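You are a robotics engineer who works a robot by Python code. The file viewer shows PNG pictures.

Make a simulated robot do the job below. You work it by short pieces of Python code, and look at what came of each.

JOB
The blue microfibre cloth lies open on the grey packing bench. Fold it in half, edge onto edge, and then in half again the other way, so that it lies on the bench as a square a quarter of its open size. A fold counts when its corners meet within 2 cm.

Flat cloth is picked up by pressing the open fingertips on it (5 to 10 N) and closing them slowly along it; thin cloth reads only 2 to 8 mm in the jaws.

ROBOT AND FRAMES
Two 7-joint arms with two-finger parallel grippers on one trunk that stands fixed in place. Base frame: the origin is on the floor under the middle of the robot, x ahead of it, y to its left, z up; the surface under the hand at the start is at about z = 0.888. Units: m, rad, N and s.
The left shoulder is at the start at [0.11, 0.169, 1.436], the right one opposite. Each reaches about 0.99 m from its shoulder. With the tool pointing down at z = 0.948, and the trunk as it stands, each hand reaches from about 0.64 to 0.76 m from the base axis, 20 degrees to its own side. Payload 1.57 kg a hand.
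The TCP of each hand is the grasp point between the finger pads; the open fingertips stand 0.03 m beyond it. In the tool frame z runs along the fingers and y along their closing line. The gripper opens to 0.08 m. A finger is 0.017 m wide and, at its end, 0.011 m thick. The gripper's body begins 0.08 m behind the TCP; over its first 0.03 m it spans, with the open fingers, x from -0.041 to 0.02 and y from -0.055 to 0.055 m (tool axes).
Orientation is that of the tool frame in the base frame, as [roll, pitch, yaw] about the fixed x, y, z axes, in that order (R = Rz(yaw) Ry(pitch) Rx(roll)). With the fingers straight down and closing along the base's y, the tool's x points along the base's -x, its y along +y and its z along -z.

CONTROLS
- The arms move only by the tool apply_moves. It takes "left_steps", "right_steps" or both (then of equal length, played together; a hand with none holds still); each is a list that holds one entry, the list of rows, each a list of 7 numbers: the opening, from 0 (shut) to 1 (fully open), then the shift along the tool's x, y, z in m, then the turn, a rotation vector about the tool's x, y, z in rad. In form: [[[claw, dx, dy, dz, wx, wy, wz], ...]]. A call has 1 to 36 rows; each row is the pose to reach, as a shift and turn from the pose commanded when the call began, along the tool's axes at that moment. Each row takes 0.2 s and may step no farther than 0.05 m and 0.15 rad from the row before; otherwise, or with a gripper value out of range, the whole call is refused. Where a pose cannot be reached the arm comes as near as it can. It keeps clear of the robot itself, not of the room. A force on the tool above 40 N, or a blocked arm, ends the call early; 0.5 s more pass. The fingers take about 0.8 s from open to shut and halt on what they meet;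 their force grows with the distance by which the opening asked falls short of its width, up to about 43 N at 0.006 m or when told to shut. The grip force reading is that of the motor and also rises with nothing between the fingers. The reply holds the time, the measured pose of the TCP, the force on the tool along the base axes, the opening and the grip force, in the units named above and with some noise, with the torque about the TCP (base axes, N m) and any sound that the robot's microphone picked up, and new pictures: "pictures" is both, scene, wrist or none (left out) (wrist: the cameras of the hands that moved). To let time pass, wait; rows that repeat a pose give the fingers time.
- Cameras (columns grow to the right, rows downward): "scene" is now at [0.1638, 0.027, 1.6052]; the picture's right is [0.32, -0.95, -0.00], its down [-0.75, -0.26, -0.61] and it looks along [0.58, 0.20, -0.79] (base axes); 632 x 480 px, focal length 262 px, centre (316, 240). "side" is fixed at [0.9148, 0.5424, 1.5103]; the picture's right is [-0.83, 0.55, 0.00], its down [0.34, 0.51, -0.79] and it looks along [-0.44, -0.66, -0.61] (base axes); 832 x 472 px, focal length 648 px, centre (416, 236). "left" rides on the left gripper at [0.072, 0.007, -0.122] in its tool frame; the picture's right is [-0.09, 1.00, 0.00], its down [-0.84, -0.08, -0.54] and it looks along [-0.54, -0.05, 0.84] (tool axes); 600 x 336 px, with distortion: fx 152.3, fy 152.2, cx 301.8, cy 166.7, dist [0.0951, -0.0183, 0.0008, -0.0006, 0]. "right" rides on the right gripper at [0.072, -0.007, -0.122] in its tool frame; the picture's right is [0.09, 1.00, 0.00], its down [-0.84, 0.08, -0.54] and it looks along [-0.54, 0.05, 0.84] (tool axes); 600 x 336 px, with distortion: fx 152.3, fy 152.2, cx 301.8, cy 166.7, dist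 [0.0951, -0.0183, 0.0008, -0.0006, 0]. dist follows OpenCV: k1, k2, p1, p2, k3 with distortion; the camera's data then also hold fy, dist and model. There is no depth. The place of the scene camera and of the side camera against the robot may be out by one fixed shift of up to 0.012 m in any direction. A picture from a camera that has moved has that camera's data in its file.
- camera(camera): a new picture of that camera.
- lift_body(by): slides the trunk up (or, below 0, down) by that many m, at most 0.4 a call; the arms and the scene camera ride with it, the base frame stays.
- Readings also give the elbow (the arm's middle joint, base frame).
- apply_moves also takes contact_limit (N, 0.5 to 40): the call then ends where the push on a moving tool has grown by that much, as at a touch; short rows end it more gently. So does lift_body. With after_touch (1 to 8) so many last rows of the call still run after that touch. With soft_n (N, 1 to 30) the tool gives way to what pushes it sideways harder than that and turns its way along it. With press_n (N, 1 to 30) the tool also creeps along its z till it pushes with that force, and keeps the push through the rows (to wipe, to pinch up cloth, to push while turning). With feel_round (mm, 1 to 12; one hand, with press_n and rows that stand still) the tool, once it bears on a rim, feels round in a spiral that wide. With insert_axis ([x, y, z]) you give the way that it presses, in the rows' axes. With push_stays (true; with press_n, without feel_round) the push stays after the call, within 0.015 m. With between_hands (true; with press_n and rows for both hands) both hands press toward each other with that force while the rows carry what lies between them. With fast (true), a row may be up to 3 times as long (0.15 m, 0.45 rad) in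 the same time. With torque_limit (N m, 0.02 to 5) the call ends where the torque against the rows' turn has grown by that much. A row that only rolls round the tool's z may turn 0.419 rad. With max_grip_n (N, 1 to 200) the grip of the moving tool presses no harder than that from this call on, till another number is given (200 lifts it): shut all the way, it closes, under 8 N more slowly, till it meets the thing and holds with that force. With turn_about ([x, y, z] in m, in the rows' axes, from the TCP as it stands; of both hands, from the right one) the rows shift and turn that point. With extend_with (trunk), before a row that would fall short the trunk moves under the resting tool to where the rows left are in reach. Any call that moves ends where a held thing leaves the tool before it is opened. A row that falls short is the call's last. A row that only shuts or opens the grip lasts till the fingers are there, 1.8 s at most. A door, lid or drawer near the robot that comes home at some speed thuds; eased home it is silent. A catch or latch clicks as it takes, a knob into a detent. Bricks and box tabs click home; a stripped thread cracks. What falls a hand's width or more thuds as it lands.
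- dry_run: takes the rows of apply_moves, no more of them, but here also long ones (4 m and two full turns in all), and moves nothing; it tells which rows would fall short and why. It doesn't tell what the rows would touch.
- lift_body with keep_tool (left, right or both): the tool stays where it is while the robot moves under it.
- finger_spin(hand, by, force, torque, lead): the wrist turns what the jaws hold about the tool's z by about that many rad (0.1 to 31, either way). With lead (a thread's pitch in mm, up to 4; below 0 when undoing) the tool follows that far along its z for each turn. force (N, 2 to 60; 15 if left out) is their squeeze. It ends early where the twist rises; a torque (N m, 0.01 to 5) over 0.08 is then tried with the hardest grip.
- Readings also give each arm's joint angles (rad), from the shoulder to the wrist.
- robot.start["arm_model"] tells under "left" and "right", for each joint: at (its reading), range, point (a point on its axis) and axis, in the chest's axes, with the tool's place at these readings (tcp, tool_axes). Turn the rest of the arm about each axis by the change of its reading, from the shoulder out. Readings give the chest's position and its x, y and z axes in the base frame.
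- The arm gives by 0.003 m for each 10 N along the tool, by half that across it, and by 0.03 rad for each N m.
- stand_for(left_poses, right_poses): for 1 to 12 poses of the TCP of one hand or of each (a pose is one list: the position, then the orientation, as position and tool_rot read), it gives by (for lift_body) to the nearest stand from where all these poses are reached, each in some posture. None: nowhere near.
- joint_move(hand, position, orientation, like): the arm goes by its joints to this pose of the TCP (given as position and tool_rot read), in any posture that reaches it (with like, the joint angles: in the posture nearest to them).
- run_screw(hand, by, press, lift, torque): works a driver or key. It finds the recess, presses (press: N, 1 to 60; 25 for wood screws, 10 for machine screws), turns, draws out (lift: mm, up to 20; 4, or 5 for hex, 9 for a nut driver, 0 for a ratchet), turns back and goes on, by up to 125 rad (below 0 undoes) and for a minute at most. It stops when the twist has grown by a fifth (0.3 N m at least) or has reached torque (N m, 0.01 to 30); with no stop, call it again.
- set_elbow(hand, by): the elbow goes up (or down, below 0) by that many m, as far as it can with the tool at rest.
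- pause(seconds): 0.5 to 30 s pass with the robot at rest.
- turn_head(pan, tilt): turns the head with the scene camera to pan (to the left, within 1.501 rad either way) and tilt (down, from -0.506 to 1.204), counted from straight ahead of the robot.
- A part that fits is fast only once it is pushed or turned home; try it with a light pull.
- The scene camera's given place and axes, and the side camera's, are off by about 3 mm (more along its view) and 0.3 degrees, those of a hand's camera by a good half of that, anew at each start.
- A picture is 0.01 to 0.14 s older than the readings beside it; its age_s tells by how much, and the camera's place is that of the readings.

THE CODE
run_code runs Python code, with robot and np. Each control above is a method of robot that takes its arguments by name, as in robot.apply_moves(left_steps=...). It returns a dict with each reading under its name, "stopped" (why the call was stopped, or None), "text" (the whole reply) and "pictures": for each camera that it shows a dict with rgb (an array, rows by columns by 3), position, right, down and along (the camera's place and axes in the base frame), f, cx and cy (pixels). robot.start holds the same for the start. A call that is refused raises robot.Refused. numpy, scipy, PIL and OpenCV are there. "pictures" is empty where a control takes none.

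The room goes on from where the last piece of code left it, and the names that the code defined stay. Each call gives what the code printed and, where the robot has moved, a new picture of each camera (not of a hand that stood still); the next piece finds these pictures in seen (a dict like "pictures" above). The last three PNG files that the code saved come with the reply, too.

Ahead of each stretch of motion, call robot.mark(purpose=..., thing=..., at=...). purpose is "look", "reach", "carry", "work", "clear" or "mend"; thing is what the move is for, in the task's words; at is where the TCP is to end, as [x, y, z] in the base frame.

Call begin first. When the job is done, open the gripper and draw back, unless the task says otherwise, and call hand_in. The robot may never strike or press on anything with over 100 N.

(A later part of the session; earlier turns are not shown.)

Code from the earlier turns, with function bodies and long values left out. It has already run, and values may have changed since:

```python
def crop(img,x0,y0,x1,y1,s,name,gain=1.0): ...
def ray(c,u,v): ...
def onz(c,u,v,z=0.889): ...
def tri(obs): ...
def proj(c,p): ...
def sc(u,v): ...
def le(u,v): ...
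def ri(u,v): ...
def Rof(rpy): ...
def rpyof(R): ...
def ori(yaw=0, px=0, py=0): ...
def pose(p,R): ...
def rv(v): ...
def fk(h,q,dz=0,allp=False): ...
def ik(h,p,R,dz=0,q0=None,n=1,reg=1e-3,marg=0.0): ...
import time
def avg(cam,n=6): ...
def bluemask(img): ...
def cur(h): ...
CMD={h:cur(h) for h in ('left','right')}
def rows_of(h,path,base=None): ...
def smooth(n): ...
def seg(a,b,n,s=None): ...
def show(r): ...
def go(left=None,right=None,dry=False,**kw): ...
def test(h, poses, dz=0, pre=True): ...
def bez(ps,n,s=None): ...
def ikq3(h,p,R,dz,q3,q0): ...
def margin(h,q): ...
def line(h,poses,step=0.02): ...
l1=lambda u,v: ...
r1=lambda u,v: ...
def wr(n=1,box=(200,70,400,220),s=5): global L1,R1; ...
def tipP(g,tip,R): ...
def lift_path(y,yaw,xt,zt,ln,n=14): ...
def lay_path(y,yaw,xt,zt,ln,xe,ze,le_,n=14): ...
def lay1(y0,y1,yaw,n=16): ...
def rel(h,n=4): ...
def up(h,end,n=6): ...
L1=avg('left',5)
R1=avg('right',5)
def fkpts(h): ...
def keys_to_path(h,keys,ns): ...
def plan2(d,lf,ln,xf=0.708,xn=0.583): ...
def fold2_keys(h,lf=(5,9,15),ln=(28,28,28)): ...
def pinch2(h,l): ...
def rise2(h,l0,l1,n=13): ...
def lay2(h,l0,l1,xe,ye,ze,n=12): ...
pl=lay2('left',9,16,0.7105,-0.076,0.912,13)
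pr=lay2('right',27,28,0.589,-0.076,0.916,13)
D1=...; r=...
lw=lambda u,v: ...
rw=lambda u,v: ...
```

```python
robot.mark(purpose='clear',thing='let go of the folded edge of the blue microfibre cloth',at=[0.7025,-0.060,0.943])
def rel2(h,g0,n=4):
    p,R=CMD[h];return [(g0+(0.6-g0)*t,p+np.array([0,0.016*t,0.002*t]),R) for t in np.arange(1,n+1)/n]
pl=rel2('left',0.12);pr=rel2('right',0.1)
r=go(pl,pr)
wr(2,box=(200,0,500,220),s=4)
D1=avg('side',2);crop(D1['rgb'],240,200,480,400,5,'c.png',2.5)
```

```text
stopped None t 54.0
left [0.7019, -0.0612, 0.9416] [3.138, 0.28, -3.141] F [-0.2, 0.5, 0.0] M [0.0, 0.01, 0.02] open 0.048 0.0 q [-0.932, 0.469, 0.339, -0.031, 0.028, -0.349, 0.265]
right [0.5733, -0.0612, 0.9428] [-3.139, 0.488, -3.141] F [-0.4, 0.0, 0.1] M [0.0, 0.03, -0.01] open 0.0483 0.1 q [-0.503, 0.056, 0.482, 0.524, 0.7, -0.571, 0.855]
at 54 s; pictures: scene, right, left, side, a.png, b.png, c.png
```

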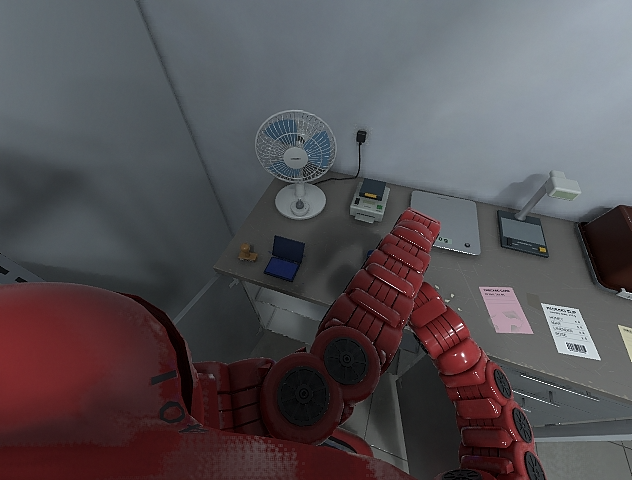

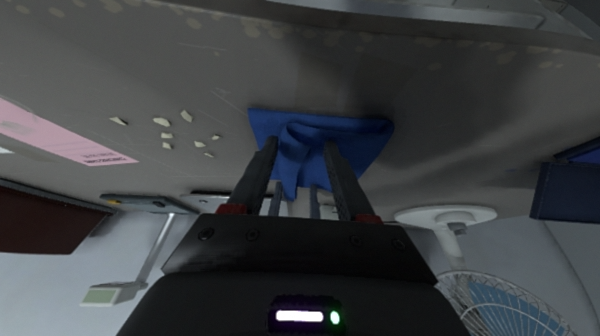

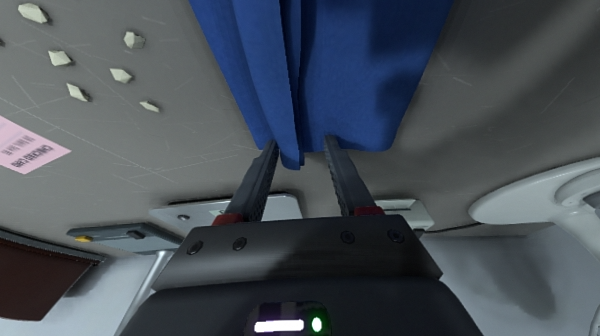

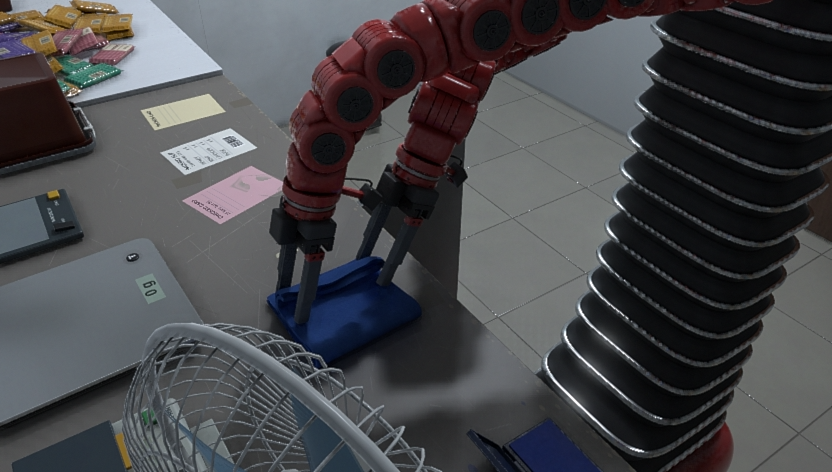

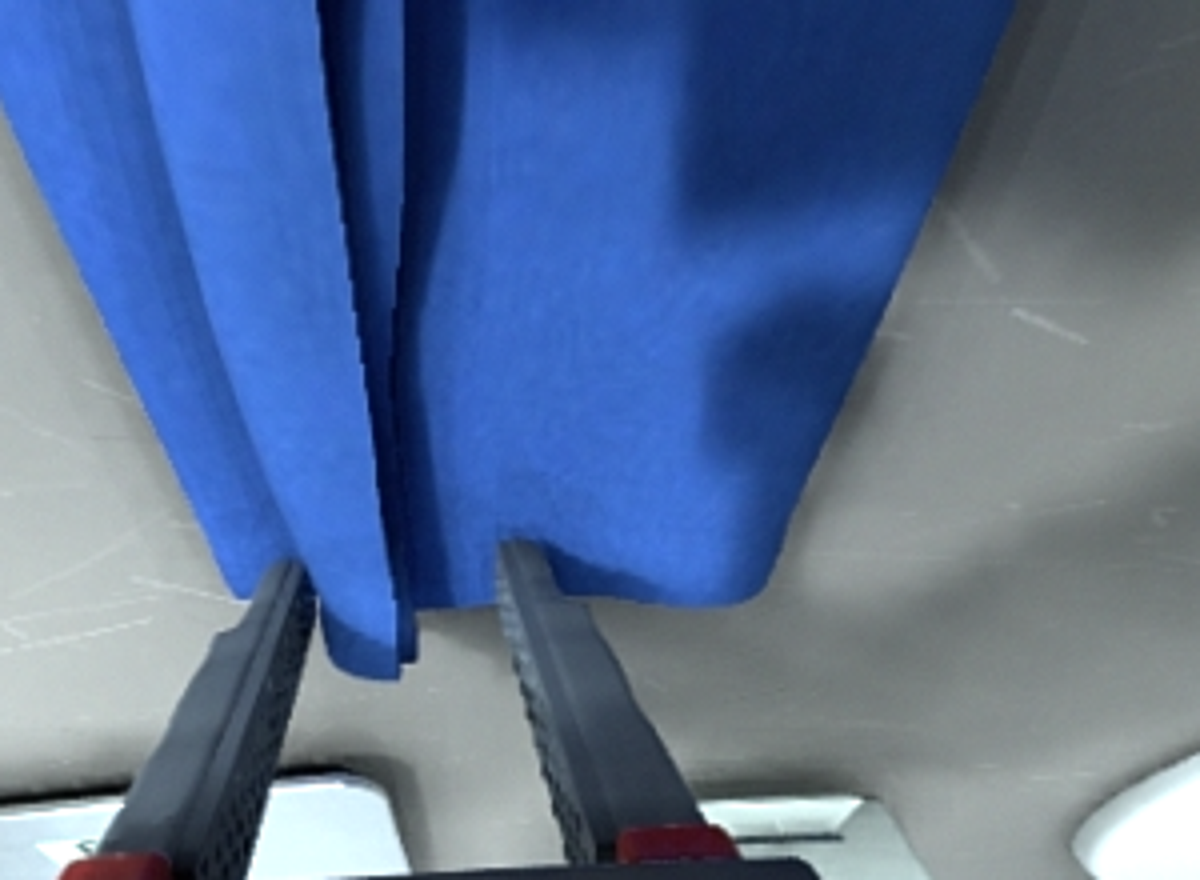

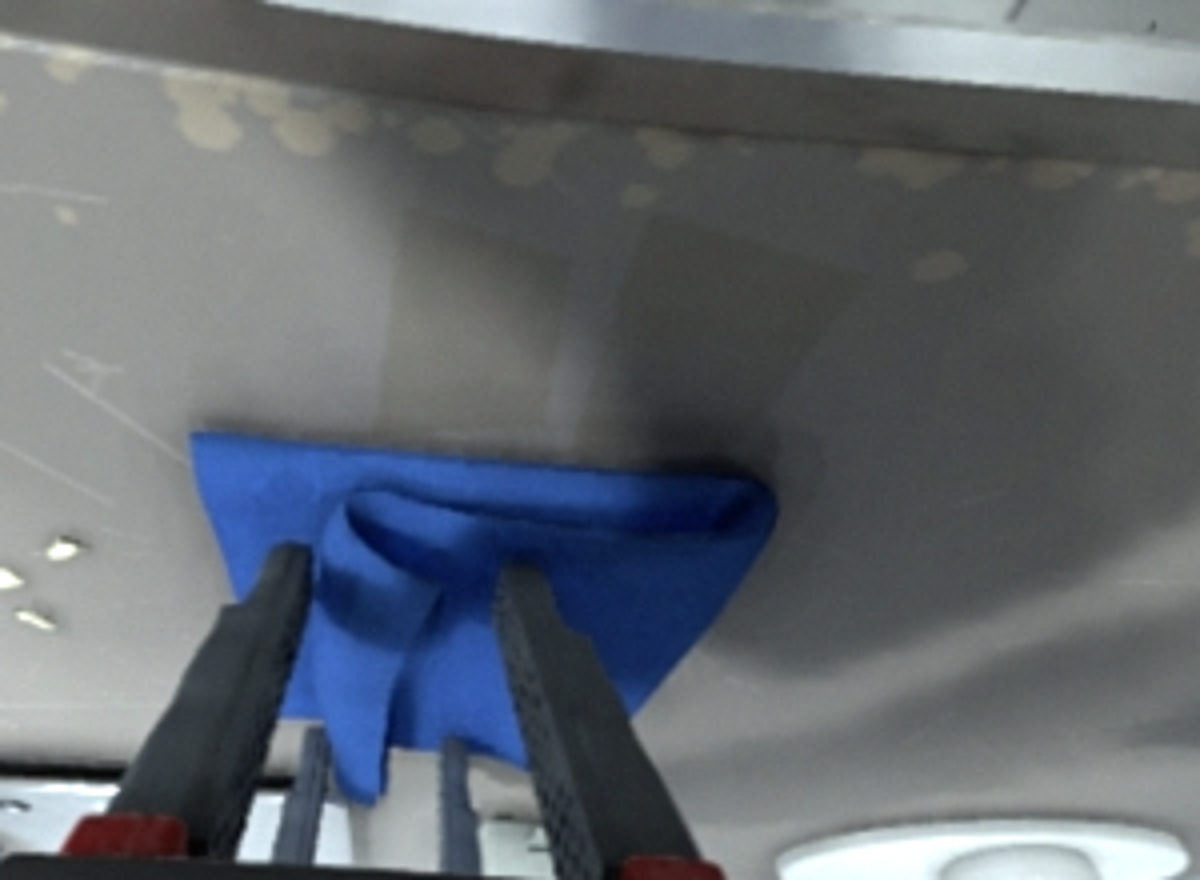

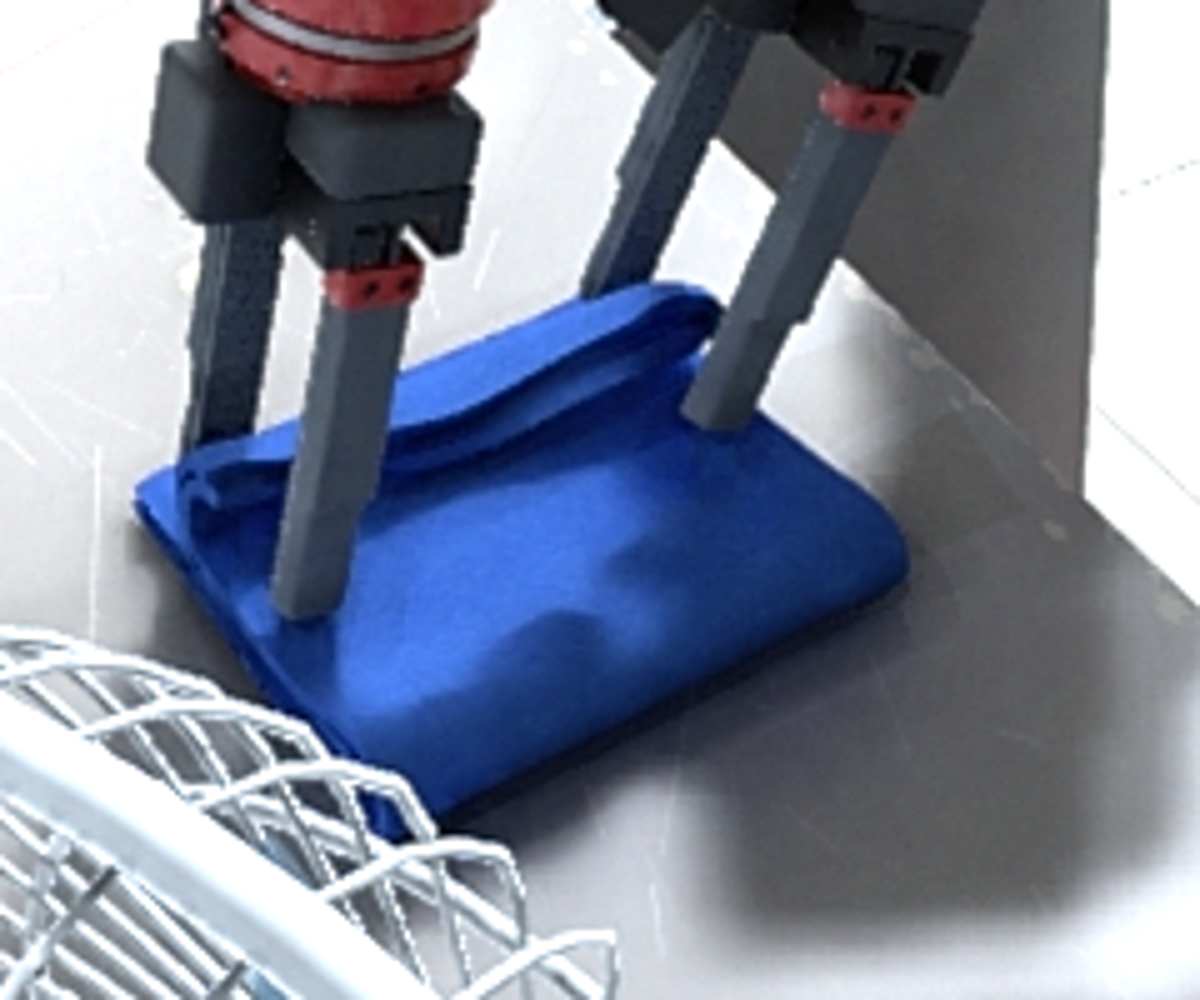

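```python
time.sleep(2.0)
wr(3,box=(240,90,380,220),s=7)
D1=avg('side',3);crop(D1['rgb'],260,240,400,340,9,'c.png',2.8)
```

```text
at 54 s; pictures: a.png, b.png, c.png
```

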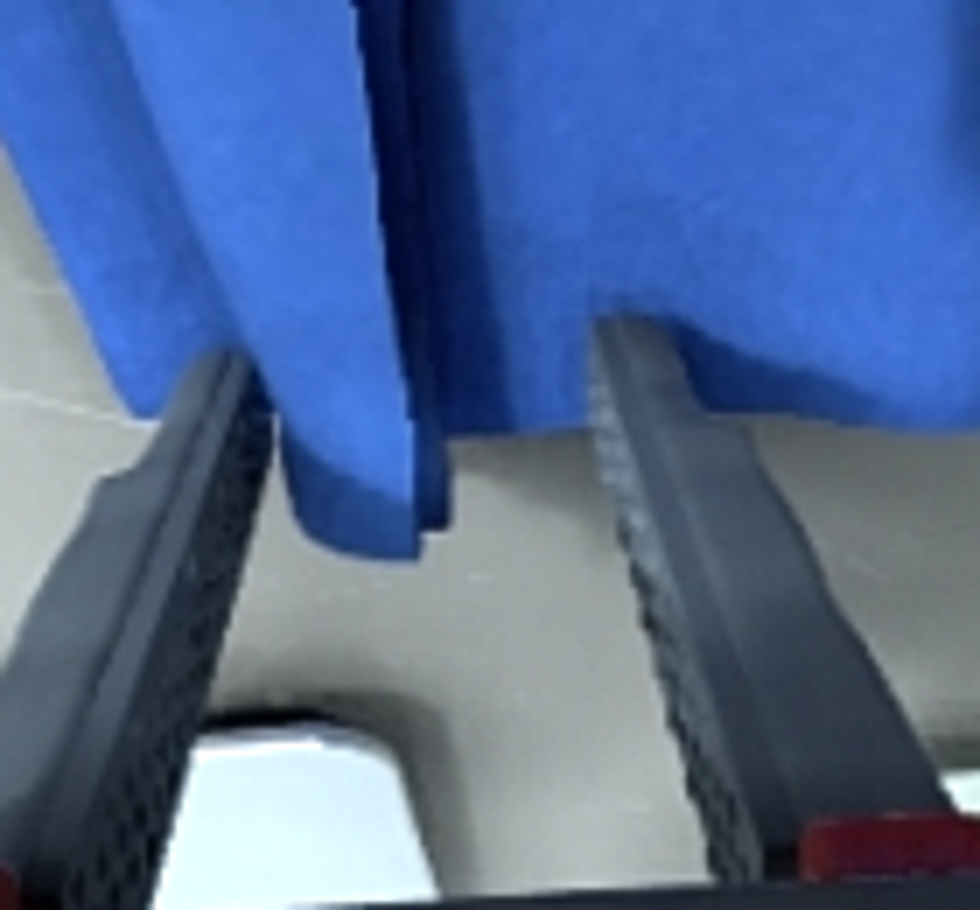

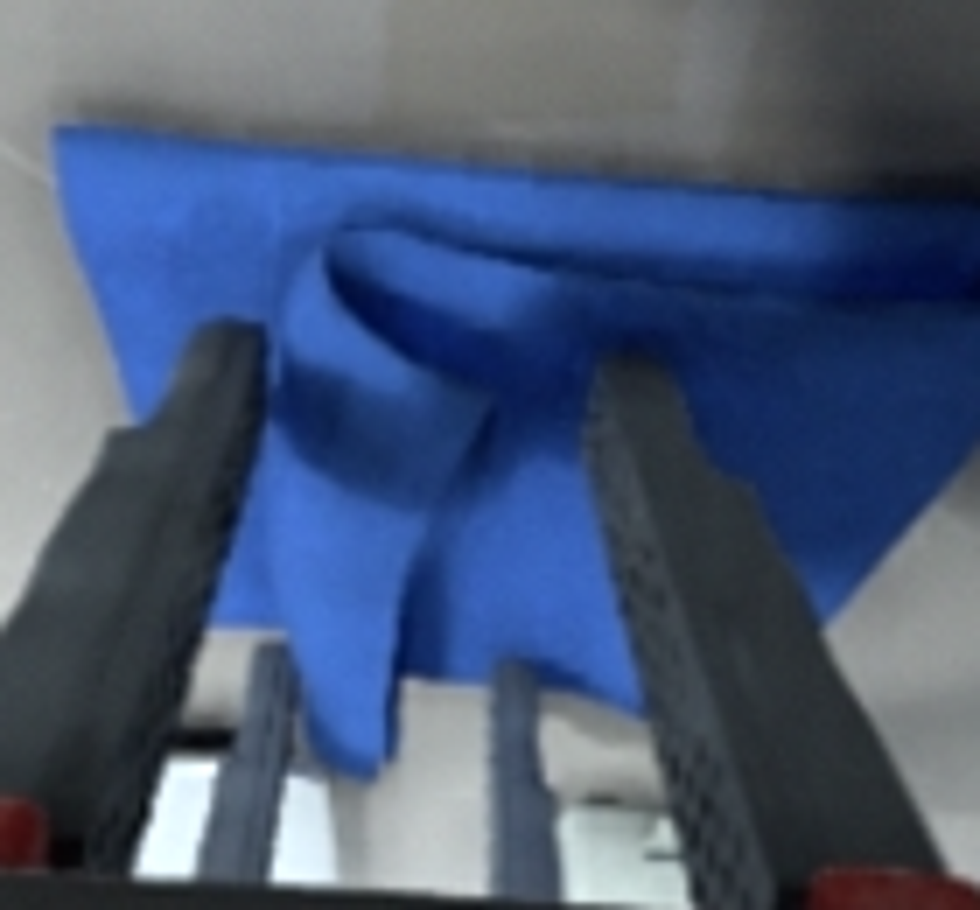

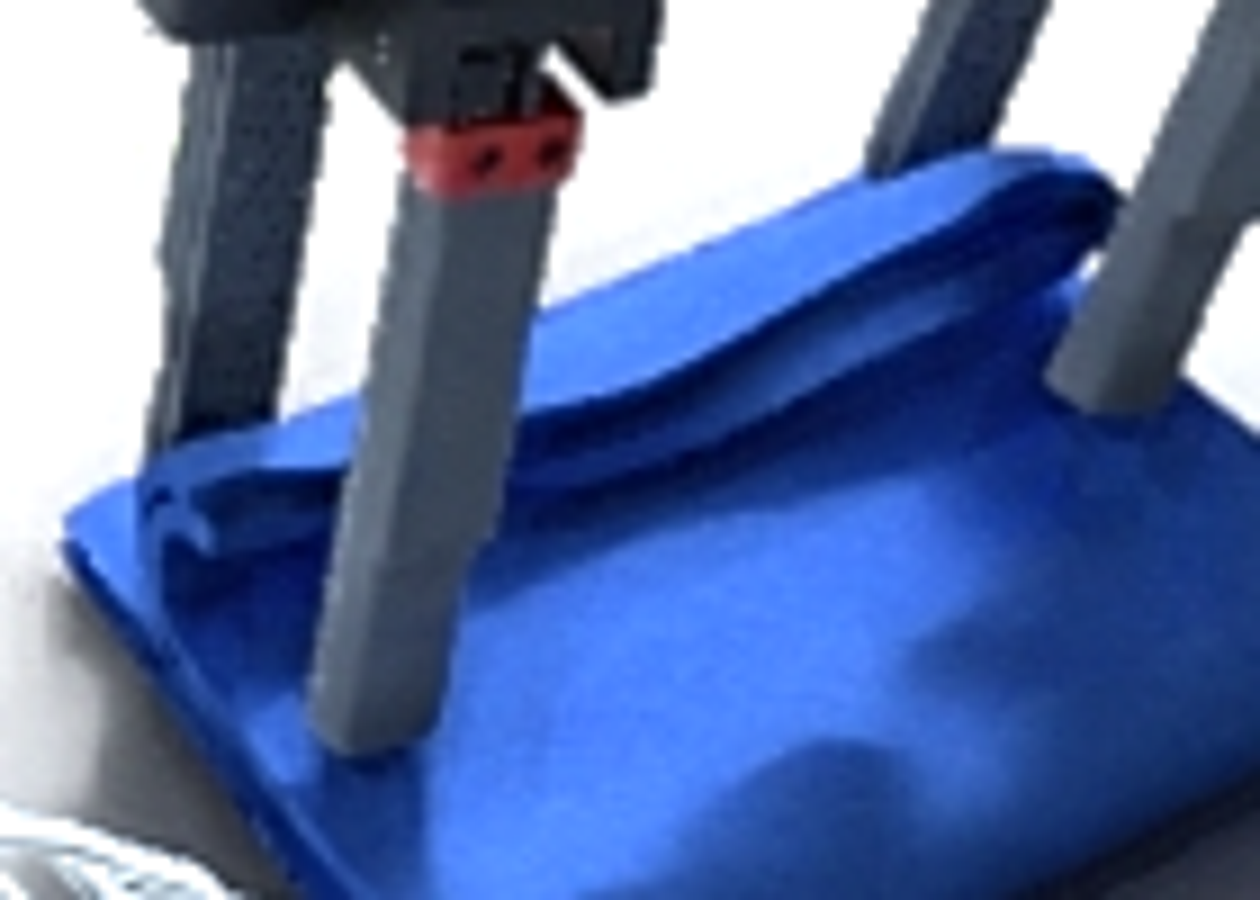

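```python
lw=lambda u,v:(L1,240+u/7-.5,90+v/7-.5)
rw=lambda u,v:(R1,240+u/7-.5,90+v/7-.5)
dw=lambda u,v:(D1,260+u/9-.5,240+v/9-.5)
print('ref FR',tri([lw(135,417),dw(65,522)]))
print('upper far tip',tri([lw(417,560),dw(262,470)]),tri([lw(417,560),rw(378,778)]))
print('lower far tip',tri([lw(449,529),dw(213,555)]))
print('near tip',tri([rw(492,402),dw(1118,200)]))
for h in CMD:
    p,R=cur(h);print(h,'lead',p+R@np.array([0.0085,-.024,.03]),'trail',p+R@np.array([0.0085,.024,.03]))
```

```text
ref FR (array([ 0.724 , -0.115 ,  0.8997]), [0.0027, 0.0027])
upper far tip (array([ 0.7113, -0.0628,  0.9463]), [0.0, 0.0]) (array([ 0.7239, -0.0646,  0.9358]), [0.0007, 0.0007])
lower far tip (array([ 0.7201, -0.0598,  0.935 ]), [0.0019, 0.0019])
near tip (array([ 0.5693, -0.058 ,  0.9323]), [0.0029, 0.0029])
left lead [ 0.7021 -0.0851  0.9103] trail [ 0.702  -0.0371  0.9105]
right lead [ 0.5798 -0.0853  0.9124] trail [ 0.5799 -0.0373  0.9123]
at 54 s; pictures: none, as the robot has not moved
```

```python
def sweep(h,l0,l1,n=14):
    p,R=CMD[h];loc=np.array([0.0085,.024,.03]);a=p+R@loc
    s=np.arange(1,n+1)/n
    ps=bez([a,a+[0,-0.03,0.008],a+[0,-0.062,0.010],a+[0,-0.072,0.03],a+[-0.005,-0.075,0.065]],n,s)
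    out=[]
    for q,t in zip(ps,s):
        Rk=ori(0,l0+(l1-l0)*t,-12*min(1,t*1.5));out.append((0.6,q-Rk@loc,Rk))
    print(h,np.round(np.array(ps)[:,1:].T,3))
    return out
pl=sweep('left',16,18);pr=sweep('right',28,28)
r=go(pl,pr,dry=True)
if 'short' not in r['text']:
    robot.mark(purpose='work',thing='brush the curled edge of the blue microfibre cloth flat',at=[float(x) for x in pl[-1][1]])
    r=go(pl,pr)
    wr(2,box=(230,0,500,200),s=4)
    D1=avg('side',2);crop(D1['rgb'],240,200,480,400,5,'c.png',2.5)
```

```text
left [[-0.045 -0.053 -0.061 -0.069 -0.077 -0.083 -0.089 -0.095 -0.099 -0.103
  -0.106 -0.108 -0.11  -0.111]
 [ 0.914  0.916  0.918  0.92   0.922  0.925  0.929  0.933  0.938  0.944
   0.951  0.959  0.967  0.977]]
right [[-0.045 -0.053 -0.061 -0.069 -0.077 -0.083 -0.089 -0.095 -0.099 -0.103
  -0.106 -0.108 -0.11  -0.111]
 [ 0.916  0.918  0.92   0.922  0.925  0.928  0.931  0.936  0.941  0.946
   0.953  0.961  0.969  0.979]]
every row is in reach
stopped None t 58.2
left [0.6964, -0.1283, 1.0126] [-2.923, 0.309, -3.109] F [1.4, 0.3, 1.0] M [-0.04, 0.1, -0.08] open 0.048 0.1 q [-1.094, 0.564, 0.454, -0.096, 0.073, -0.305, 0.136]
right [0.5681, -0.1271, 1.0137] [-2.918, 0.489, -3.085] F [-0.6, -0.2, -0.1] M [0.05, -0.12, 0.0] open 0.0483 0.0 q [-0.323, 0.098, 0.531, 0.592, 0.817, -0.679, 0.841]
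at 58 s; pictures: scene, right, left, side, a.png, b.png, c.png
```

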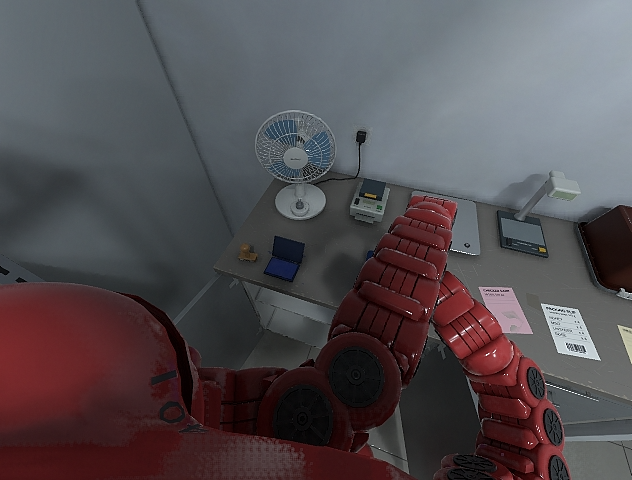

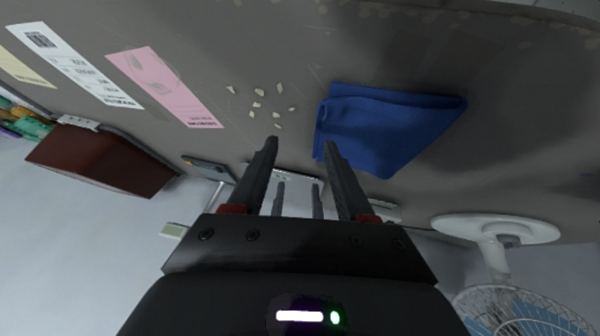

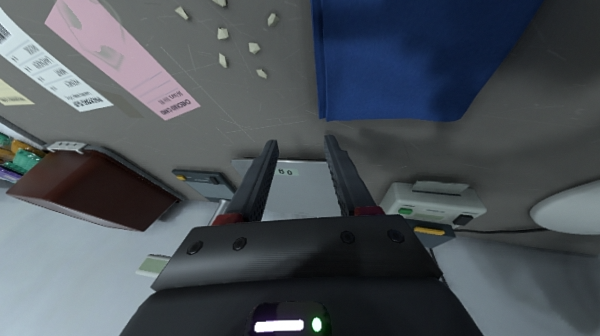

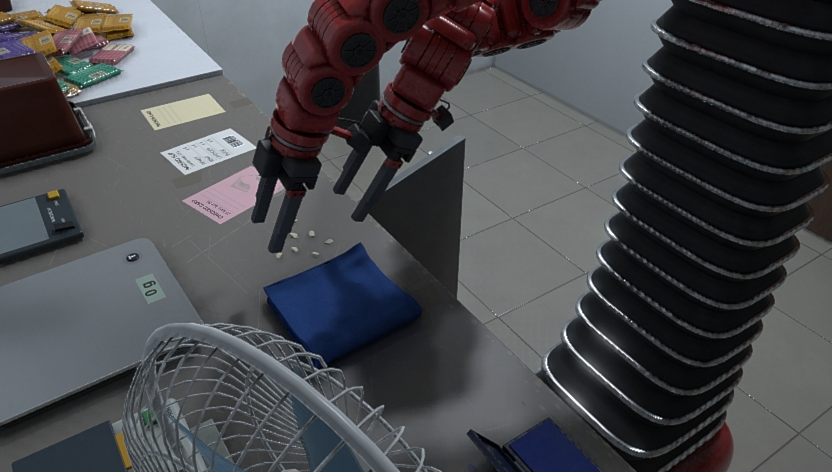

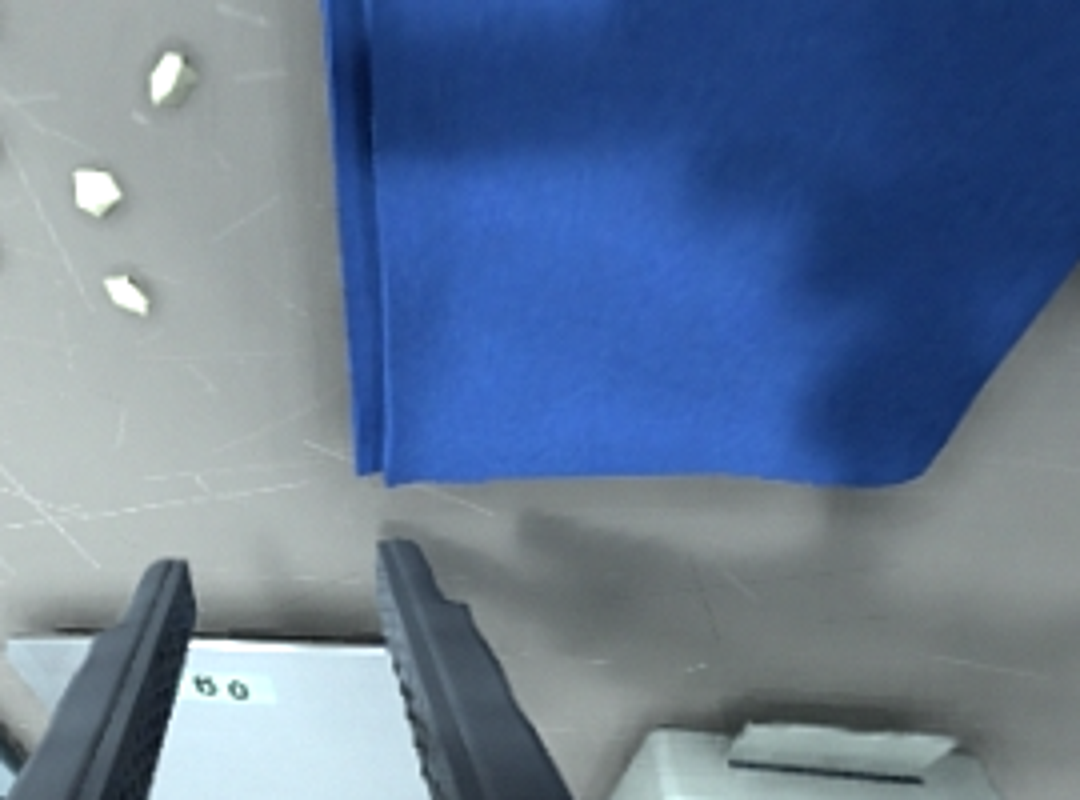

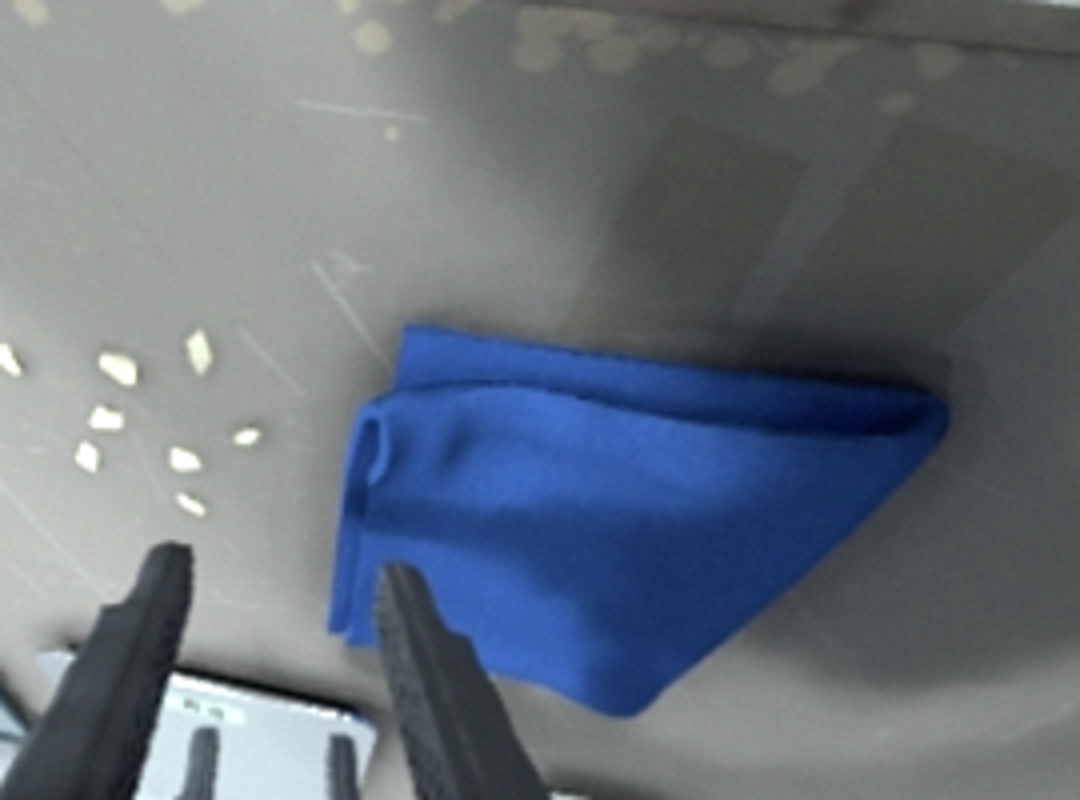

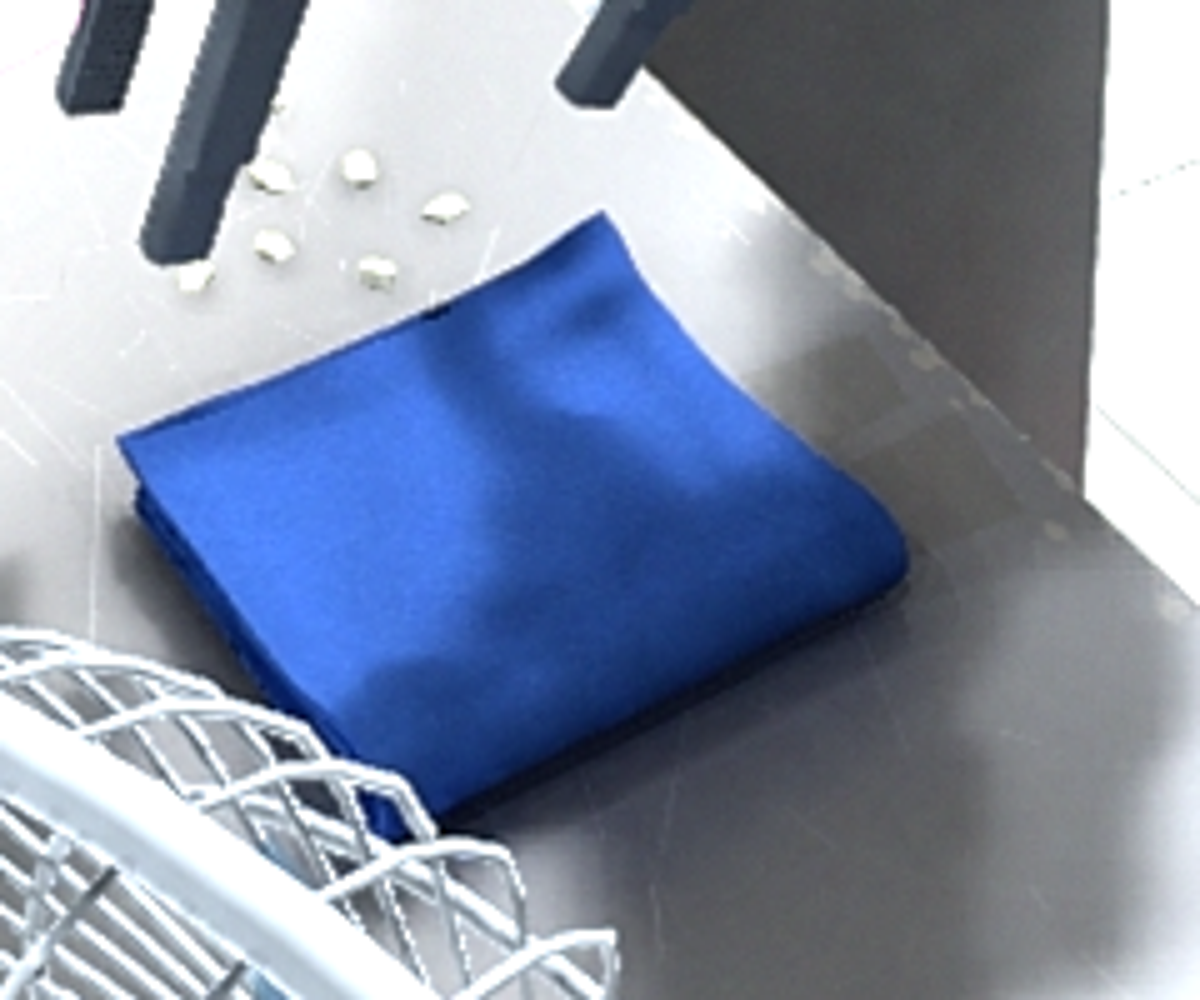

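```python
Fs=[]
for i in range(6):
    r=robot.camera(camera='side')
    if 'left_contact_force' in r: Fs.append(r['left_contact_force']+r['left_moment']+r['right_contact_force']+r['right_moment'])
print(r['text']);print(np.mean(Fs,0) if Fs else None)
L1=avg('left',5);R1=avg('right',5);D1=avg('side',5)
crop(L1['rgb'],295,85,365,135,14,'a.png',2.5);crop(R1['rgb'],295,70,385,175,9,'b.png',2.5);crop(D1['rgb'],250,230,390,340,9,'c.png',2.8)
```

```text
taken
None
at 58 s; pictures: a.png, b.png, c.png
```

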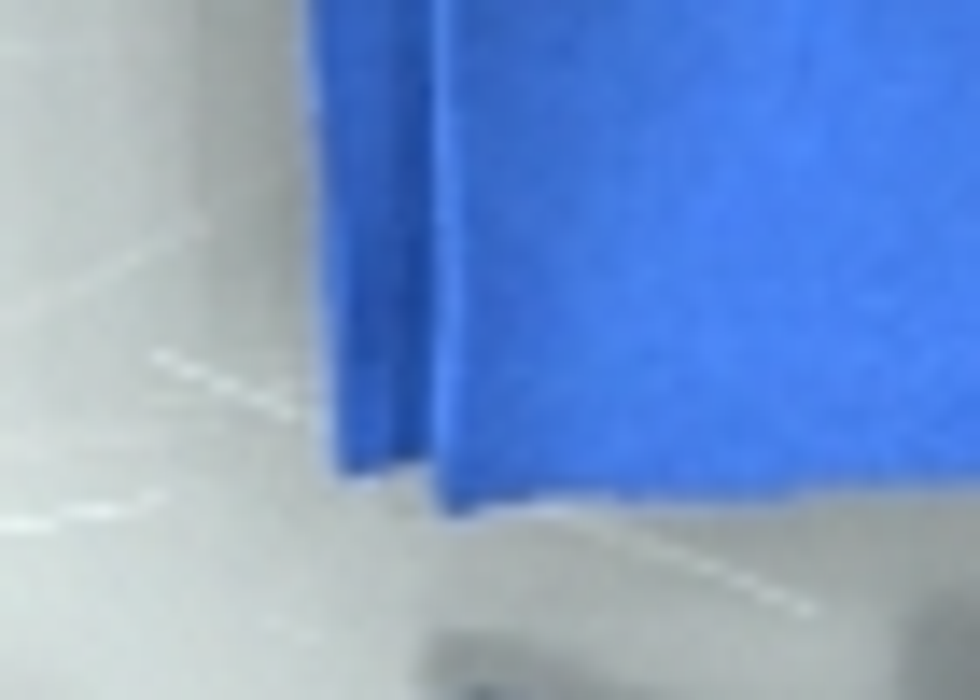

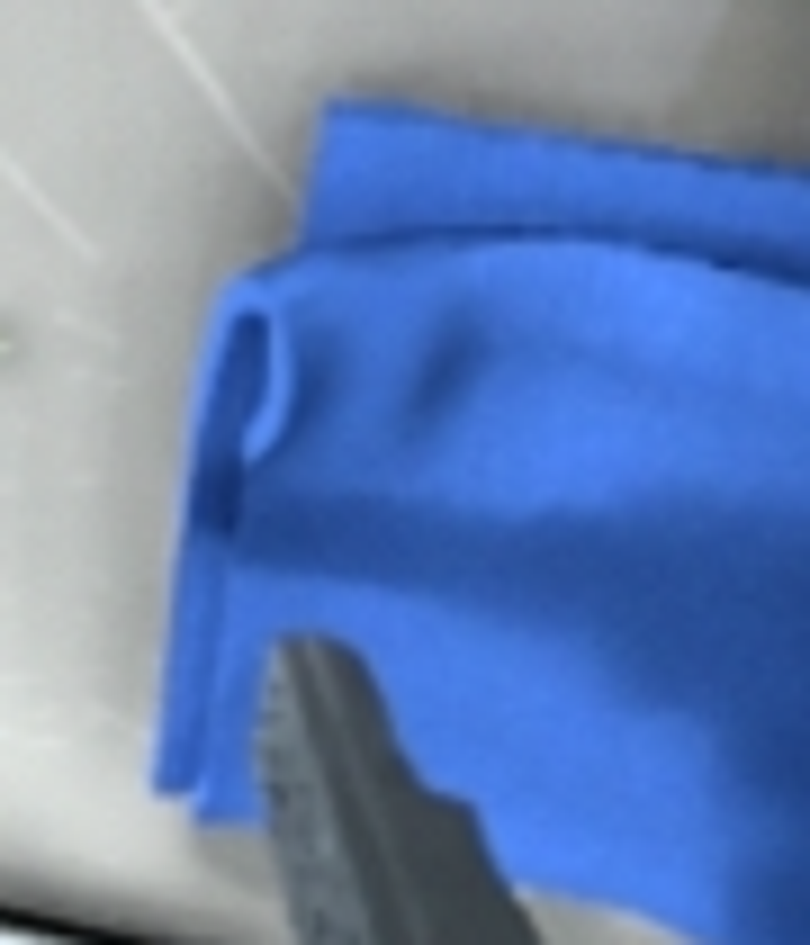

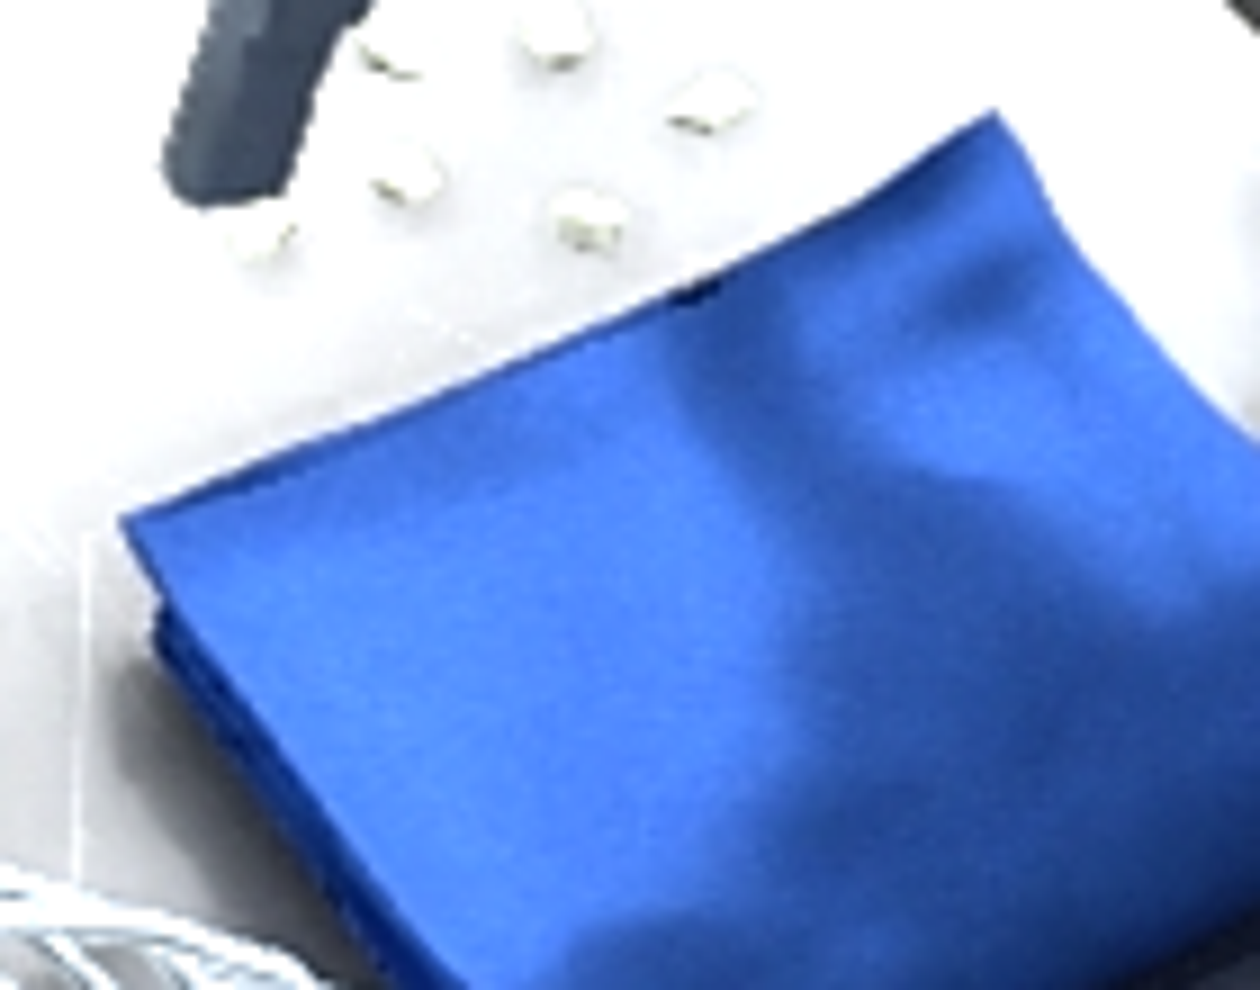

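```python
lw=lambda u,v:(L1,295+u/14-.5,85+v/14-.5)
rw=lambda u,v:(R1,295+u/9-.5,70+v/9-.5)
dw=lambda u,v:(D1,250+u/9-.5,230+v/9-.5)
print('3rd layer far',tri([lw(340,474),rw(155,795)]),tri([lw(340,474),dw(118,520)]))
print('top layer far',tri([lw(445,518),rw(197,826)]),tri([lw(445,518),dw(128,525)]))
print('near top',tri([rw(248,285),dw(995,110)]))
print('near low',onz(*rw(327,100),z=.894))
for nm,p in (('FR low',[0.724,-0.119,0.89]),('FR 2nd',[0.724,-0.1165,0.896])): print(nm,(proj(L1,p)+.5-[295,85])*14,(proj(R1,p)+.5-[295,70])*9,(proj(D1,p)+.5-[250,230])*9)
for z in (0.905,0.91,0.915,0.92,0.925,0.93): print(z,onz(*rw(248,285),z=z),onz(*dw(995,110),z=z),'|',onz(*lw(445,518),z=z),onz(*lw(340,474),z=z),onz(*dw(118,520),z=z))
print('side bias',onz(*dw(155,620),z=.896))
```

```text
3rd layer far (array([ 0.7226, -0.126 ,  0.9063]), [0.0009, 0.0009]) (array([ 0.7229, -0.1266,  0.9098]), [0.0029, 0.0029])
top layer far (array([ 0.725 , -0.1147,  0.9108]), [0.0009, 0.0009]) (array([ 0.724 , -0.1157,  0.9171]), [0.0037, 0.0037])
near top (array([ 0.5704, -0.1257,  0.9252]), [0.0013, 0.0013])
near low [ 0.5632 -0.1205  0.894 ]
FR low [413.4027 397.6603] [200.1259 749.596 ] [165.8389 655.4546]
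FR 2nd [431.5735 428.9835] [205.5091 771.732 ] [166.92   636.2156]
0.905 [ 0.5846 -0.1261  0.905 ] [ 0.5589 -0.1504  0.905 ] | [ 0.7288 -0.1143  0.905 ] [ 0.7234 -0.1253  0.905 ] [ 0.7227 -0.1354  0.905 ]
0.91 [ 0.5808 -0.1257  0.91  ] [ 0.5618 -0.1447  0.91  ] | [ 0.7254 -0.1139  0.91  ] [ 0.72   -0.1246  0.91  ] [ 0.7243 -0.1298  0.91  ]
0.915 [ 0.577  -0.1254  0.915 ] [ 0.5648 -0.139   0.915 ] | [ 0.7219 -0.1135  0.915 ] [ 0.7167 -0.124   0.915 ] [ 0.7259 -0.1242  0.915 ]
0.92 [ 0.5732 -0.1251  0.92  ] [ 0.5677 -0.1333  0.92  ] | [ 0.7184 -0.1131  0.92  ] [ 0.7134 -0.1233  0.92  ] [ 0.7275 -0.1186  0.92  ]
0.925 [ 0.5694 -0.1248  0.925 ] [ 0.5707 -0.1275  0.925 ] | [ 0.715  -0.1127  0.925 ] [ 0.71   -0.1226  0.925 ] [ 0.729 -0.113  0.925]
0.93 [ 0.5656 -0.1245  0.93  ] [ 0.5736 -0.1218  0.93  ] | [ 0.7115 -0.1123  0.93  ] [ 0.7067 -0.1219  0.93  ] [ 0.7306 -0.1074  0.93  ]
side bias [ 0.7241 -0.1209  0.896 ]
at 58 s; pictures: none, as the robot has not moved
```

```python
def edgeP(g,e,R): return (g,np.array(e,float)-R@np.array([0.0085,0,0.03]),R)
RF2=ori(0,16,-4);RN2=ori(0,32,-4)
a_l=edgeP(0.06,[0.706,-0.109,0.922],RF2);a_r=edgeP(0.06,[0.576,-0.110,0.934],RN2)
b_l=edgeP(0.06,[0.706,-0.109,0.901],RF2);b_r=edgeP(0.06,[0.576,-0.110,0.901],RN2)
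pl=seg((.6,*CMD['left']),a_l,6);pr=seg((.6,*CMD['right']),a_r,6)
ql=seg(a_l,b_l,7);qr=seg(a_r,b_r,7)
r=go(pl+ql,pr+qr,dry=True)
if 'short' not in r['text']:
    robot.mark(purpose='work',thing='pat the raised corners of the folded blue microfibre cloth flat',at=[float(x) for x in b_l[1]])
    r=go(pl,pr)
    r=go(ql,qr,contact_limit=7)
    wr(2,box=(230,40,470,200),s=4)
    D1=avg('side',2);crop(D1['rgb'],240,200,480,400,5,'c.png',2.5)
```

```text
every row is in reach
stopped None t 60.2
left [0.7061, -0.1078, 0.9525] [-3.071, 0.278, -3.132] F [0.0, -0.2, -0.3] M [0.02, -0.02, 0.04] open 0.0041 0.1 q [-0.819, 0.456, 0.236, 0.007, 0.063, -0.375, 0.349]
right [0.567, -0.1067, 0.961] [-3.059, 0.556, -3.118] F [0.9, -0.9, 0.4] M [0.01, 0.01, -0.02] open 0.0049 0.1 q [-0.358, 0.038, 0.534, 0.569, 0.73, -0.571, 0.883]
stopped None t 62.1
left [0.7054, -0.1083, 0.9319] [-3.071, 0.28, -3.132] F [0.1, 0.6, 1.9] M [-0.01, -0.05, 0.0] open 0.0041 0.0 q [-0.714, 0.447, 0.166, 0.005, 0.031, -0.363, 0.389]
right [0.5662, -0.1079, 0.9296] [-3.06, 0.556, -3.118] F [-0.2, 0.8, 3.1] M [-0.01, -0.03, 0.0] open 0.0049 0.1 q [-0.412, 0.017, 0.49, 0.546, 0.602, -0.546, 0.84]
at 62 s; pictures: scene, right, left, side, a.png, b.png, c.png
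```

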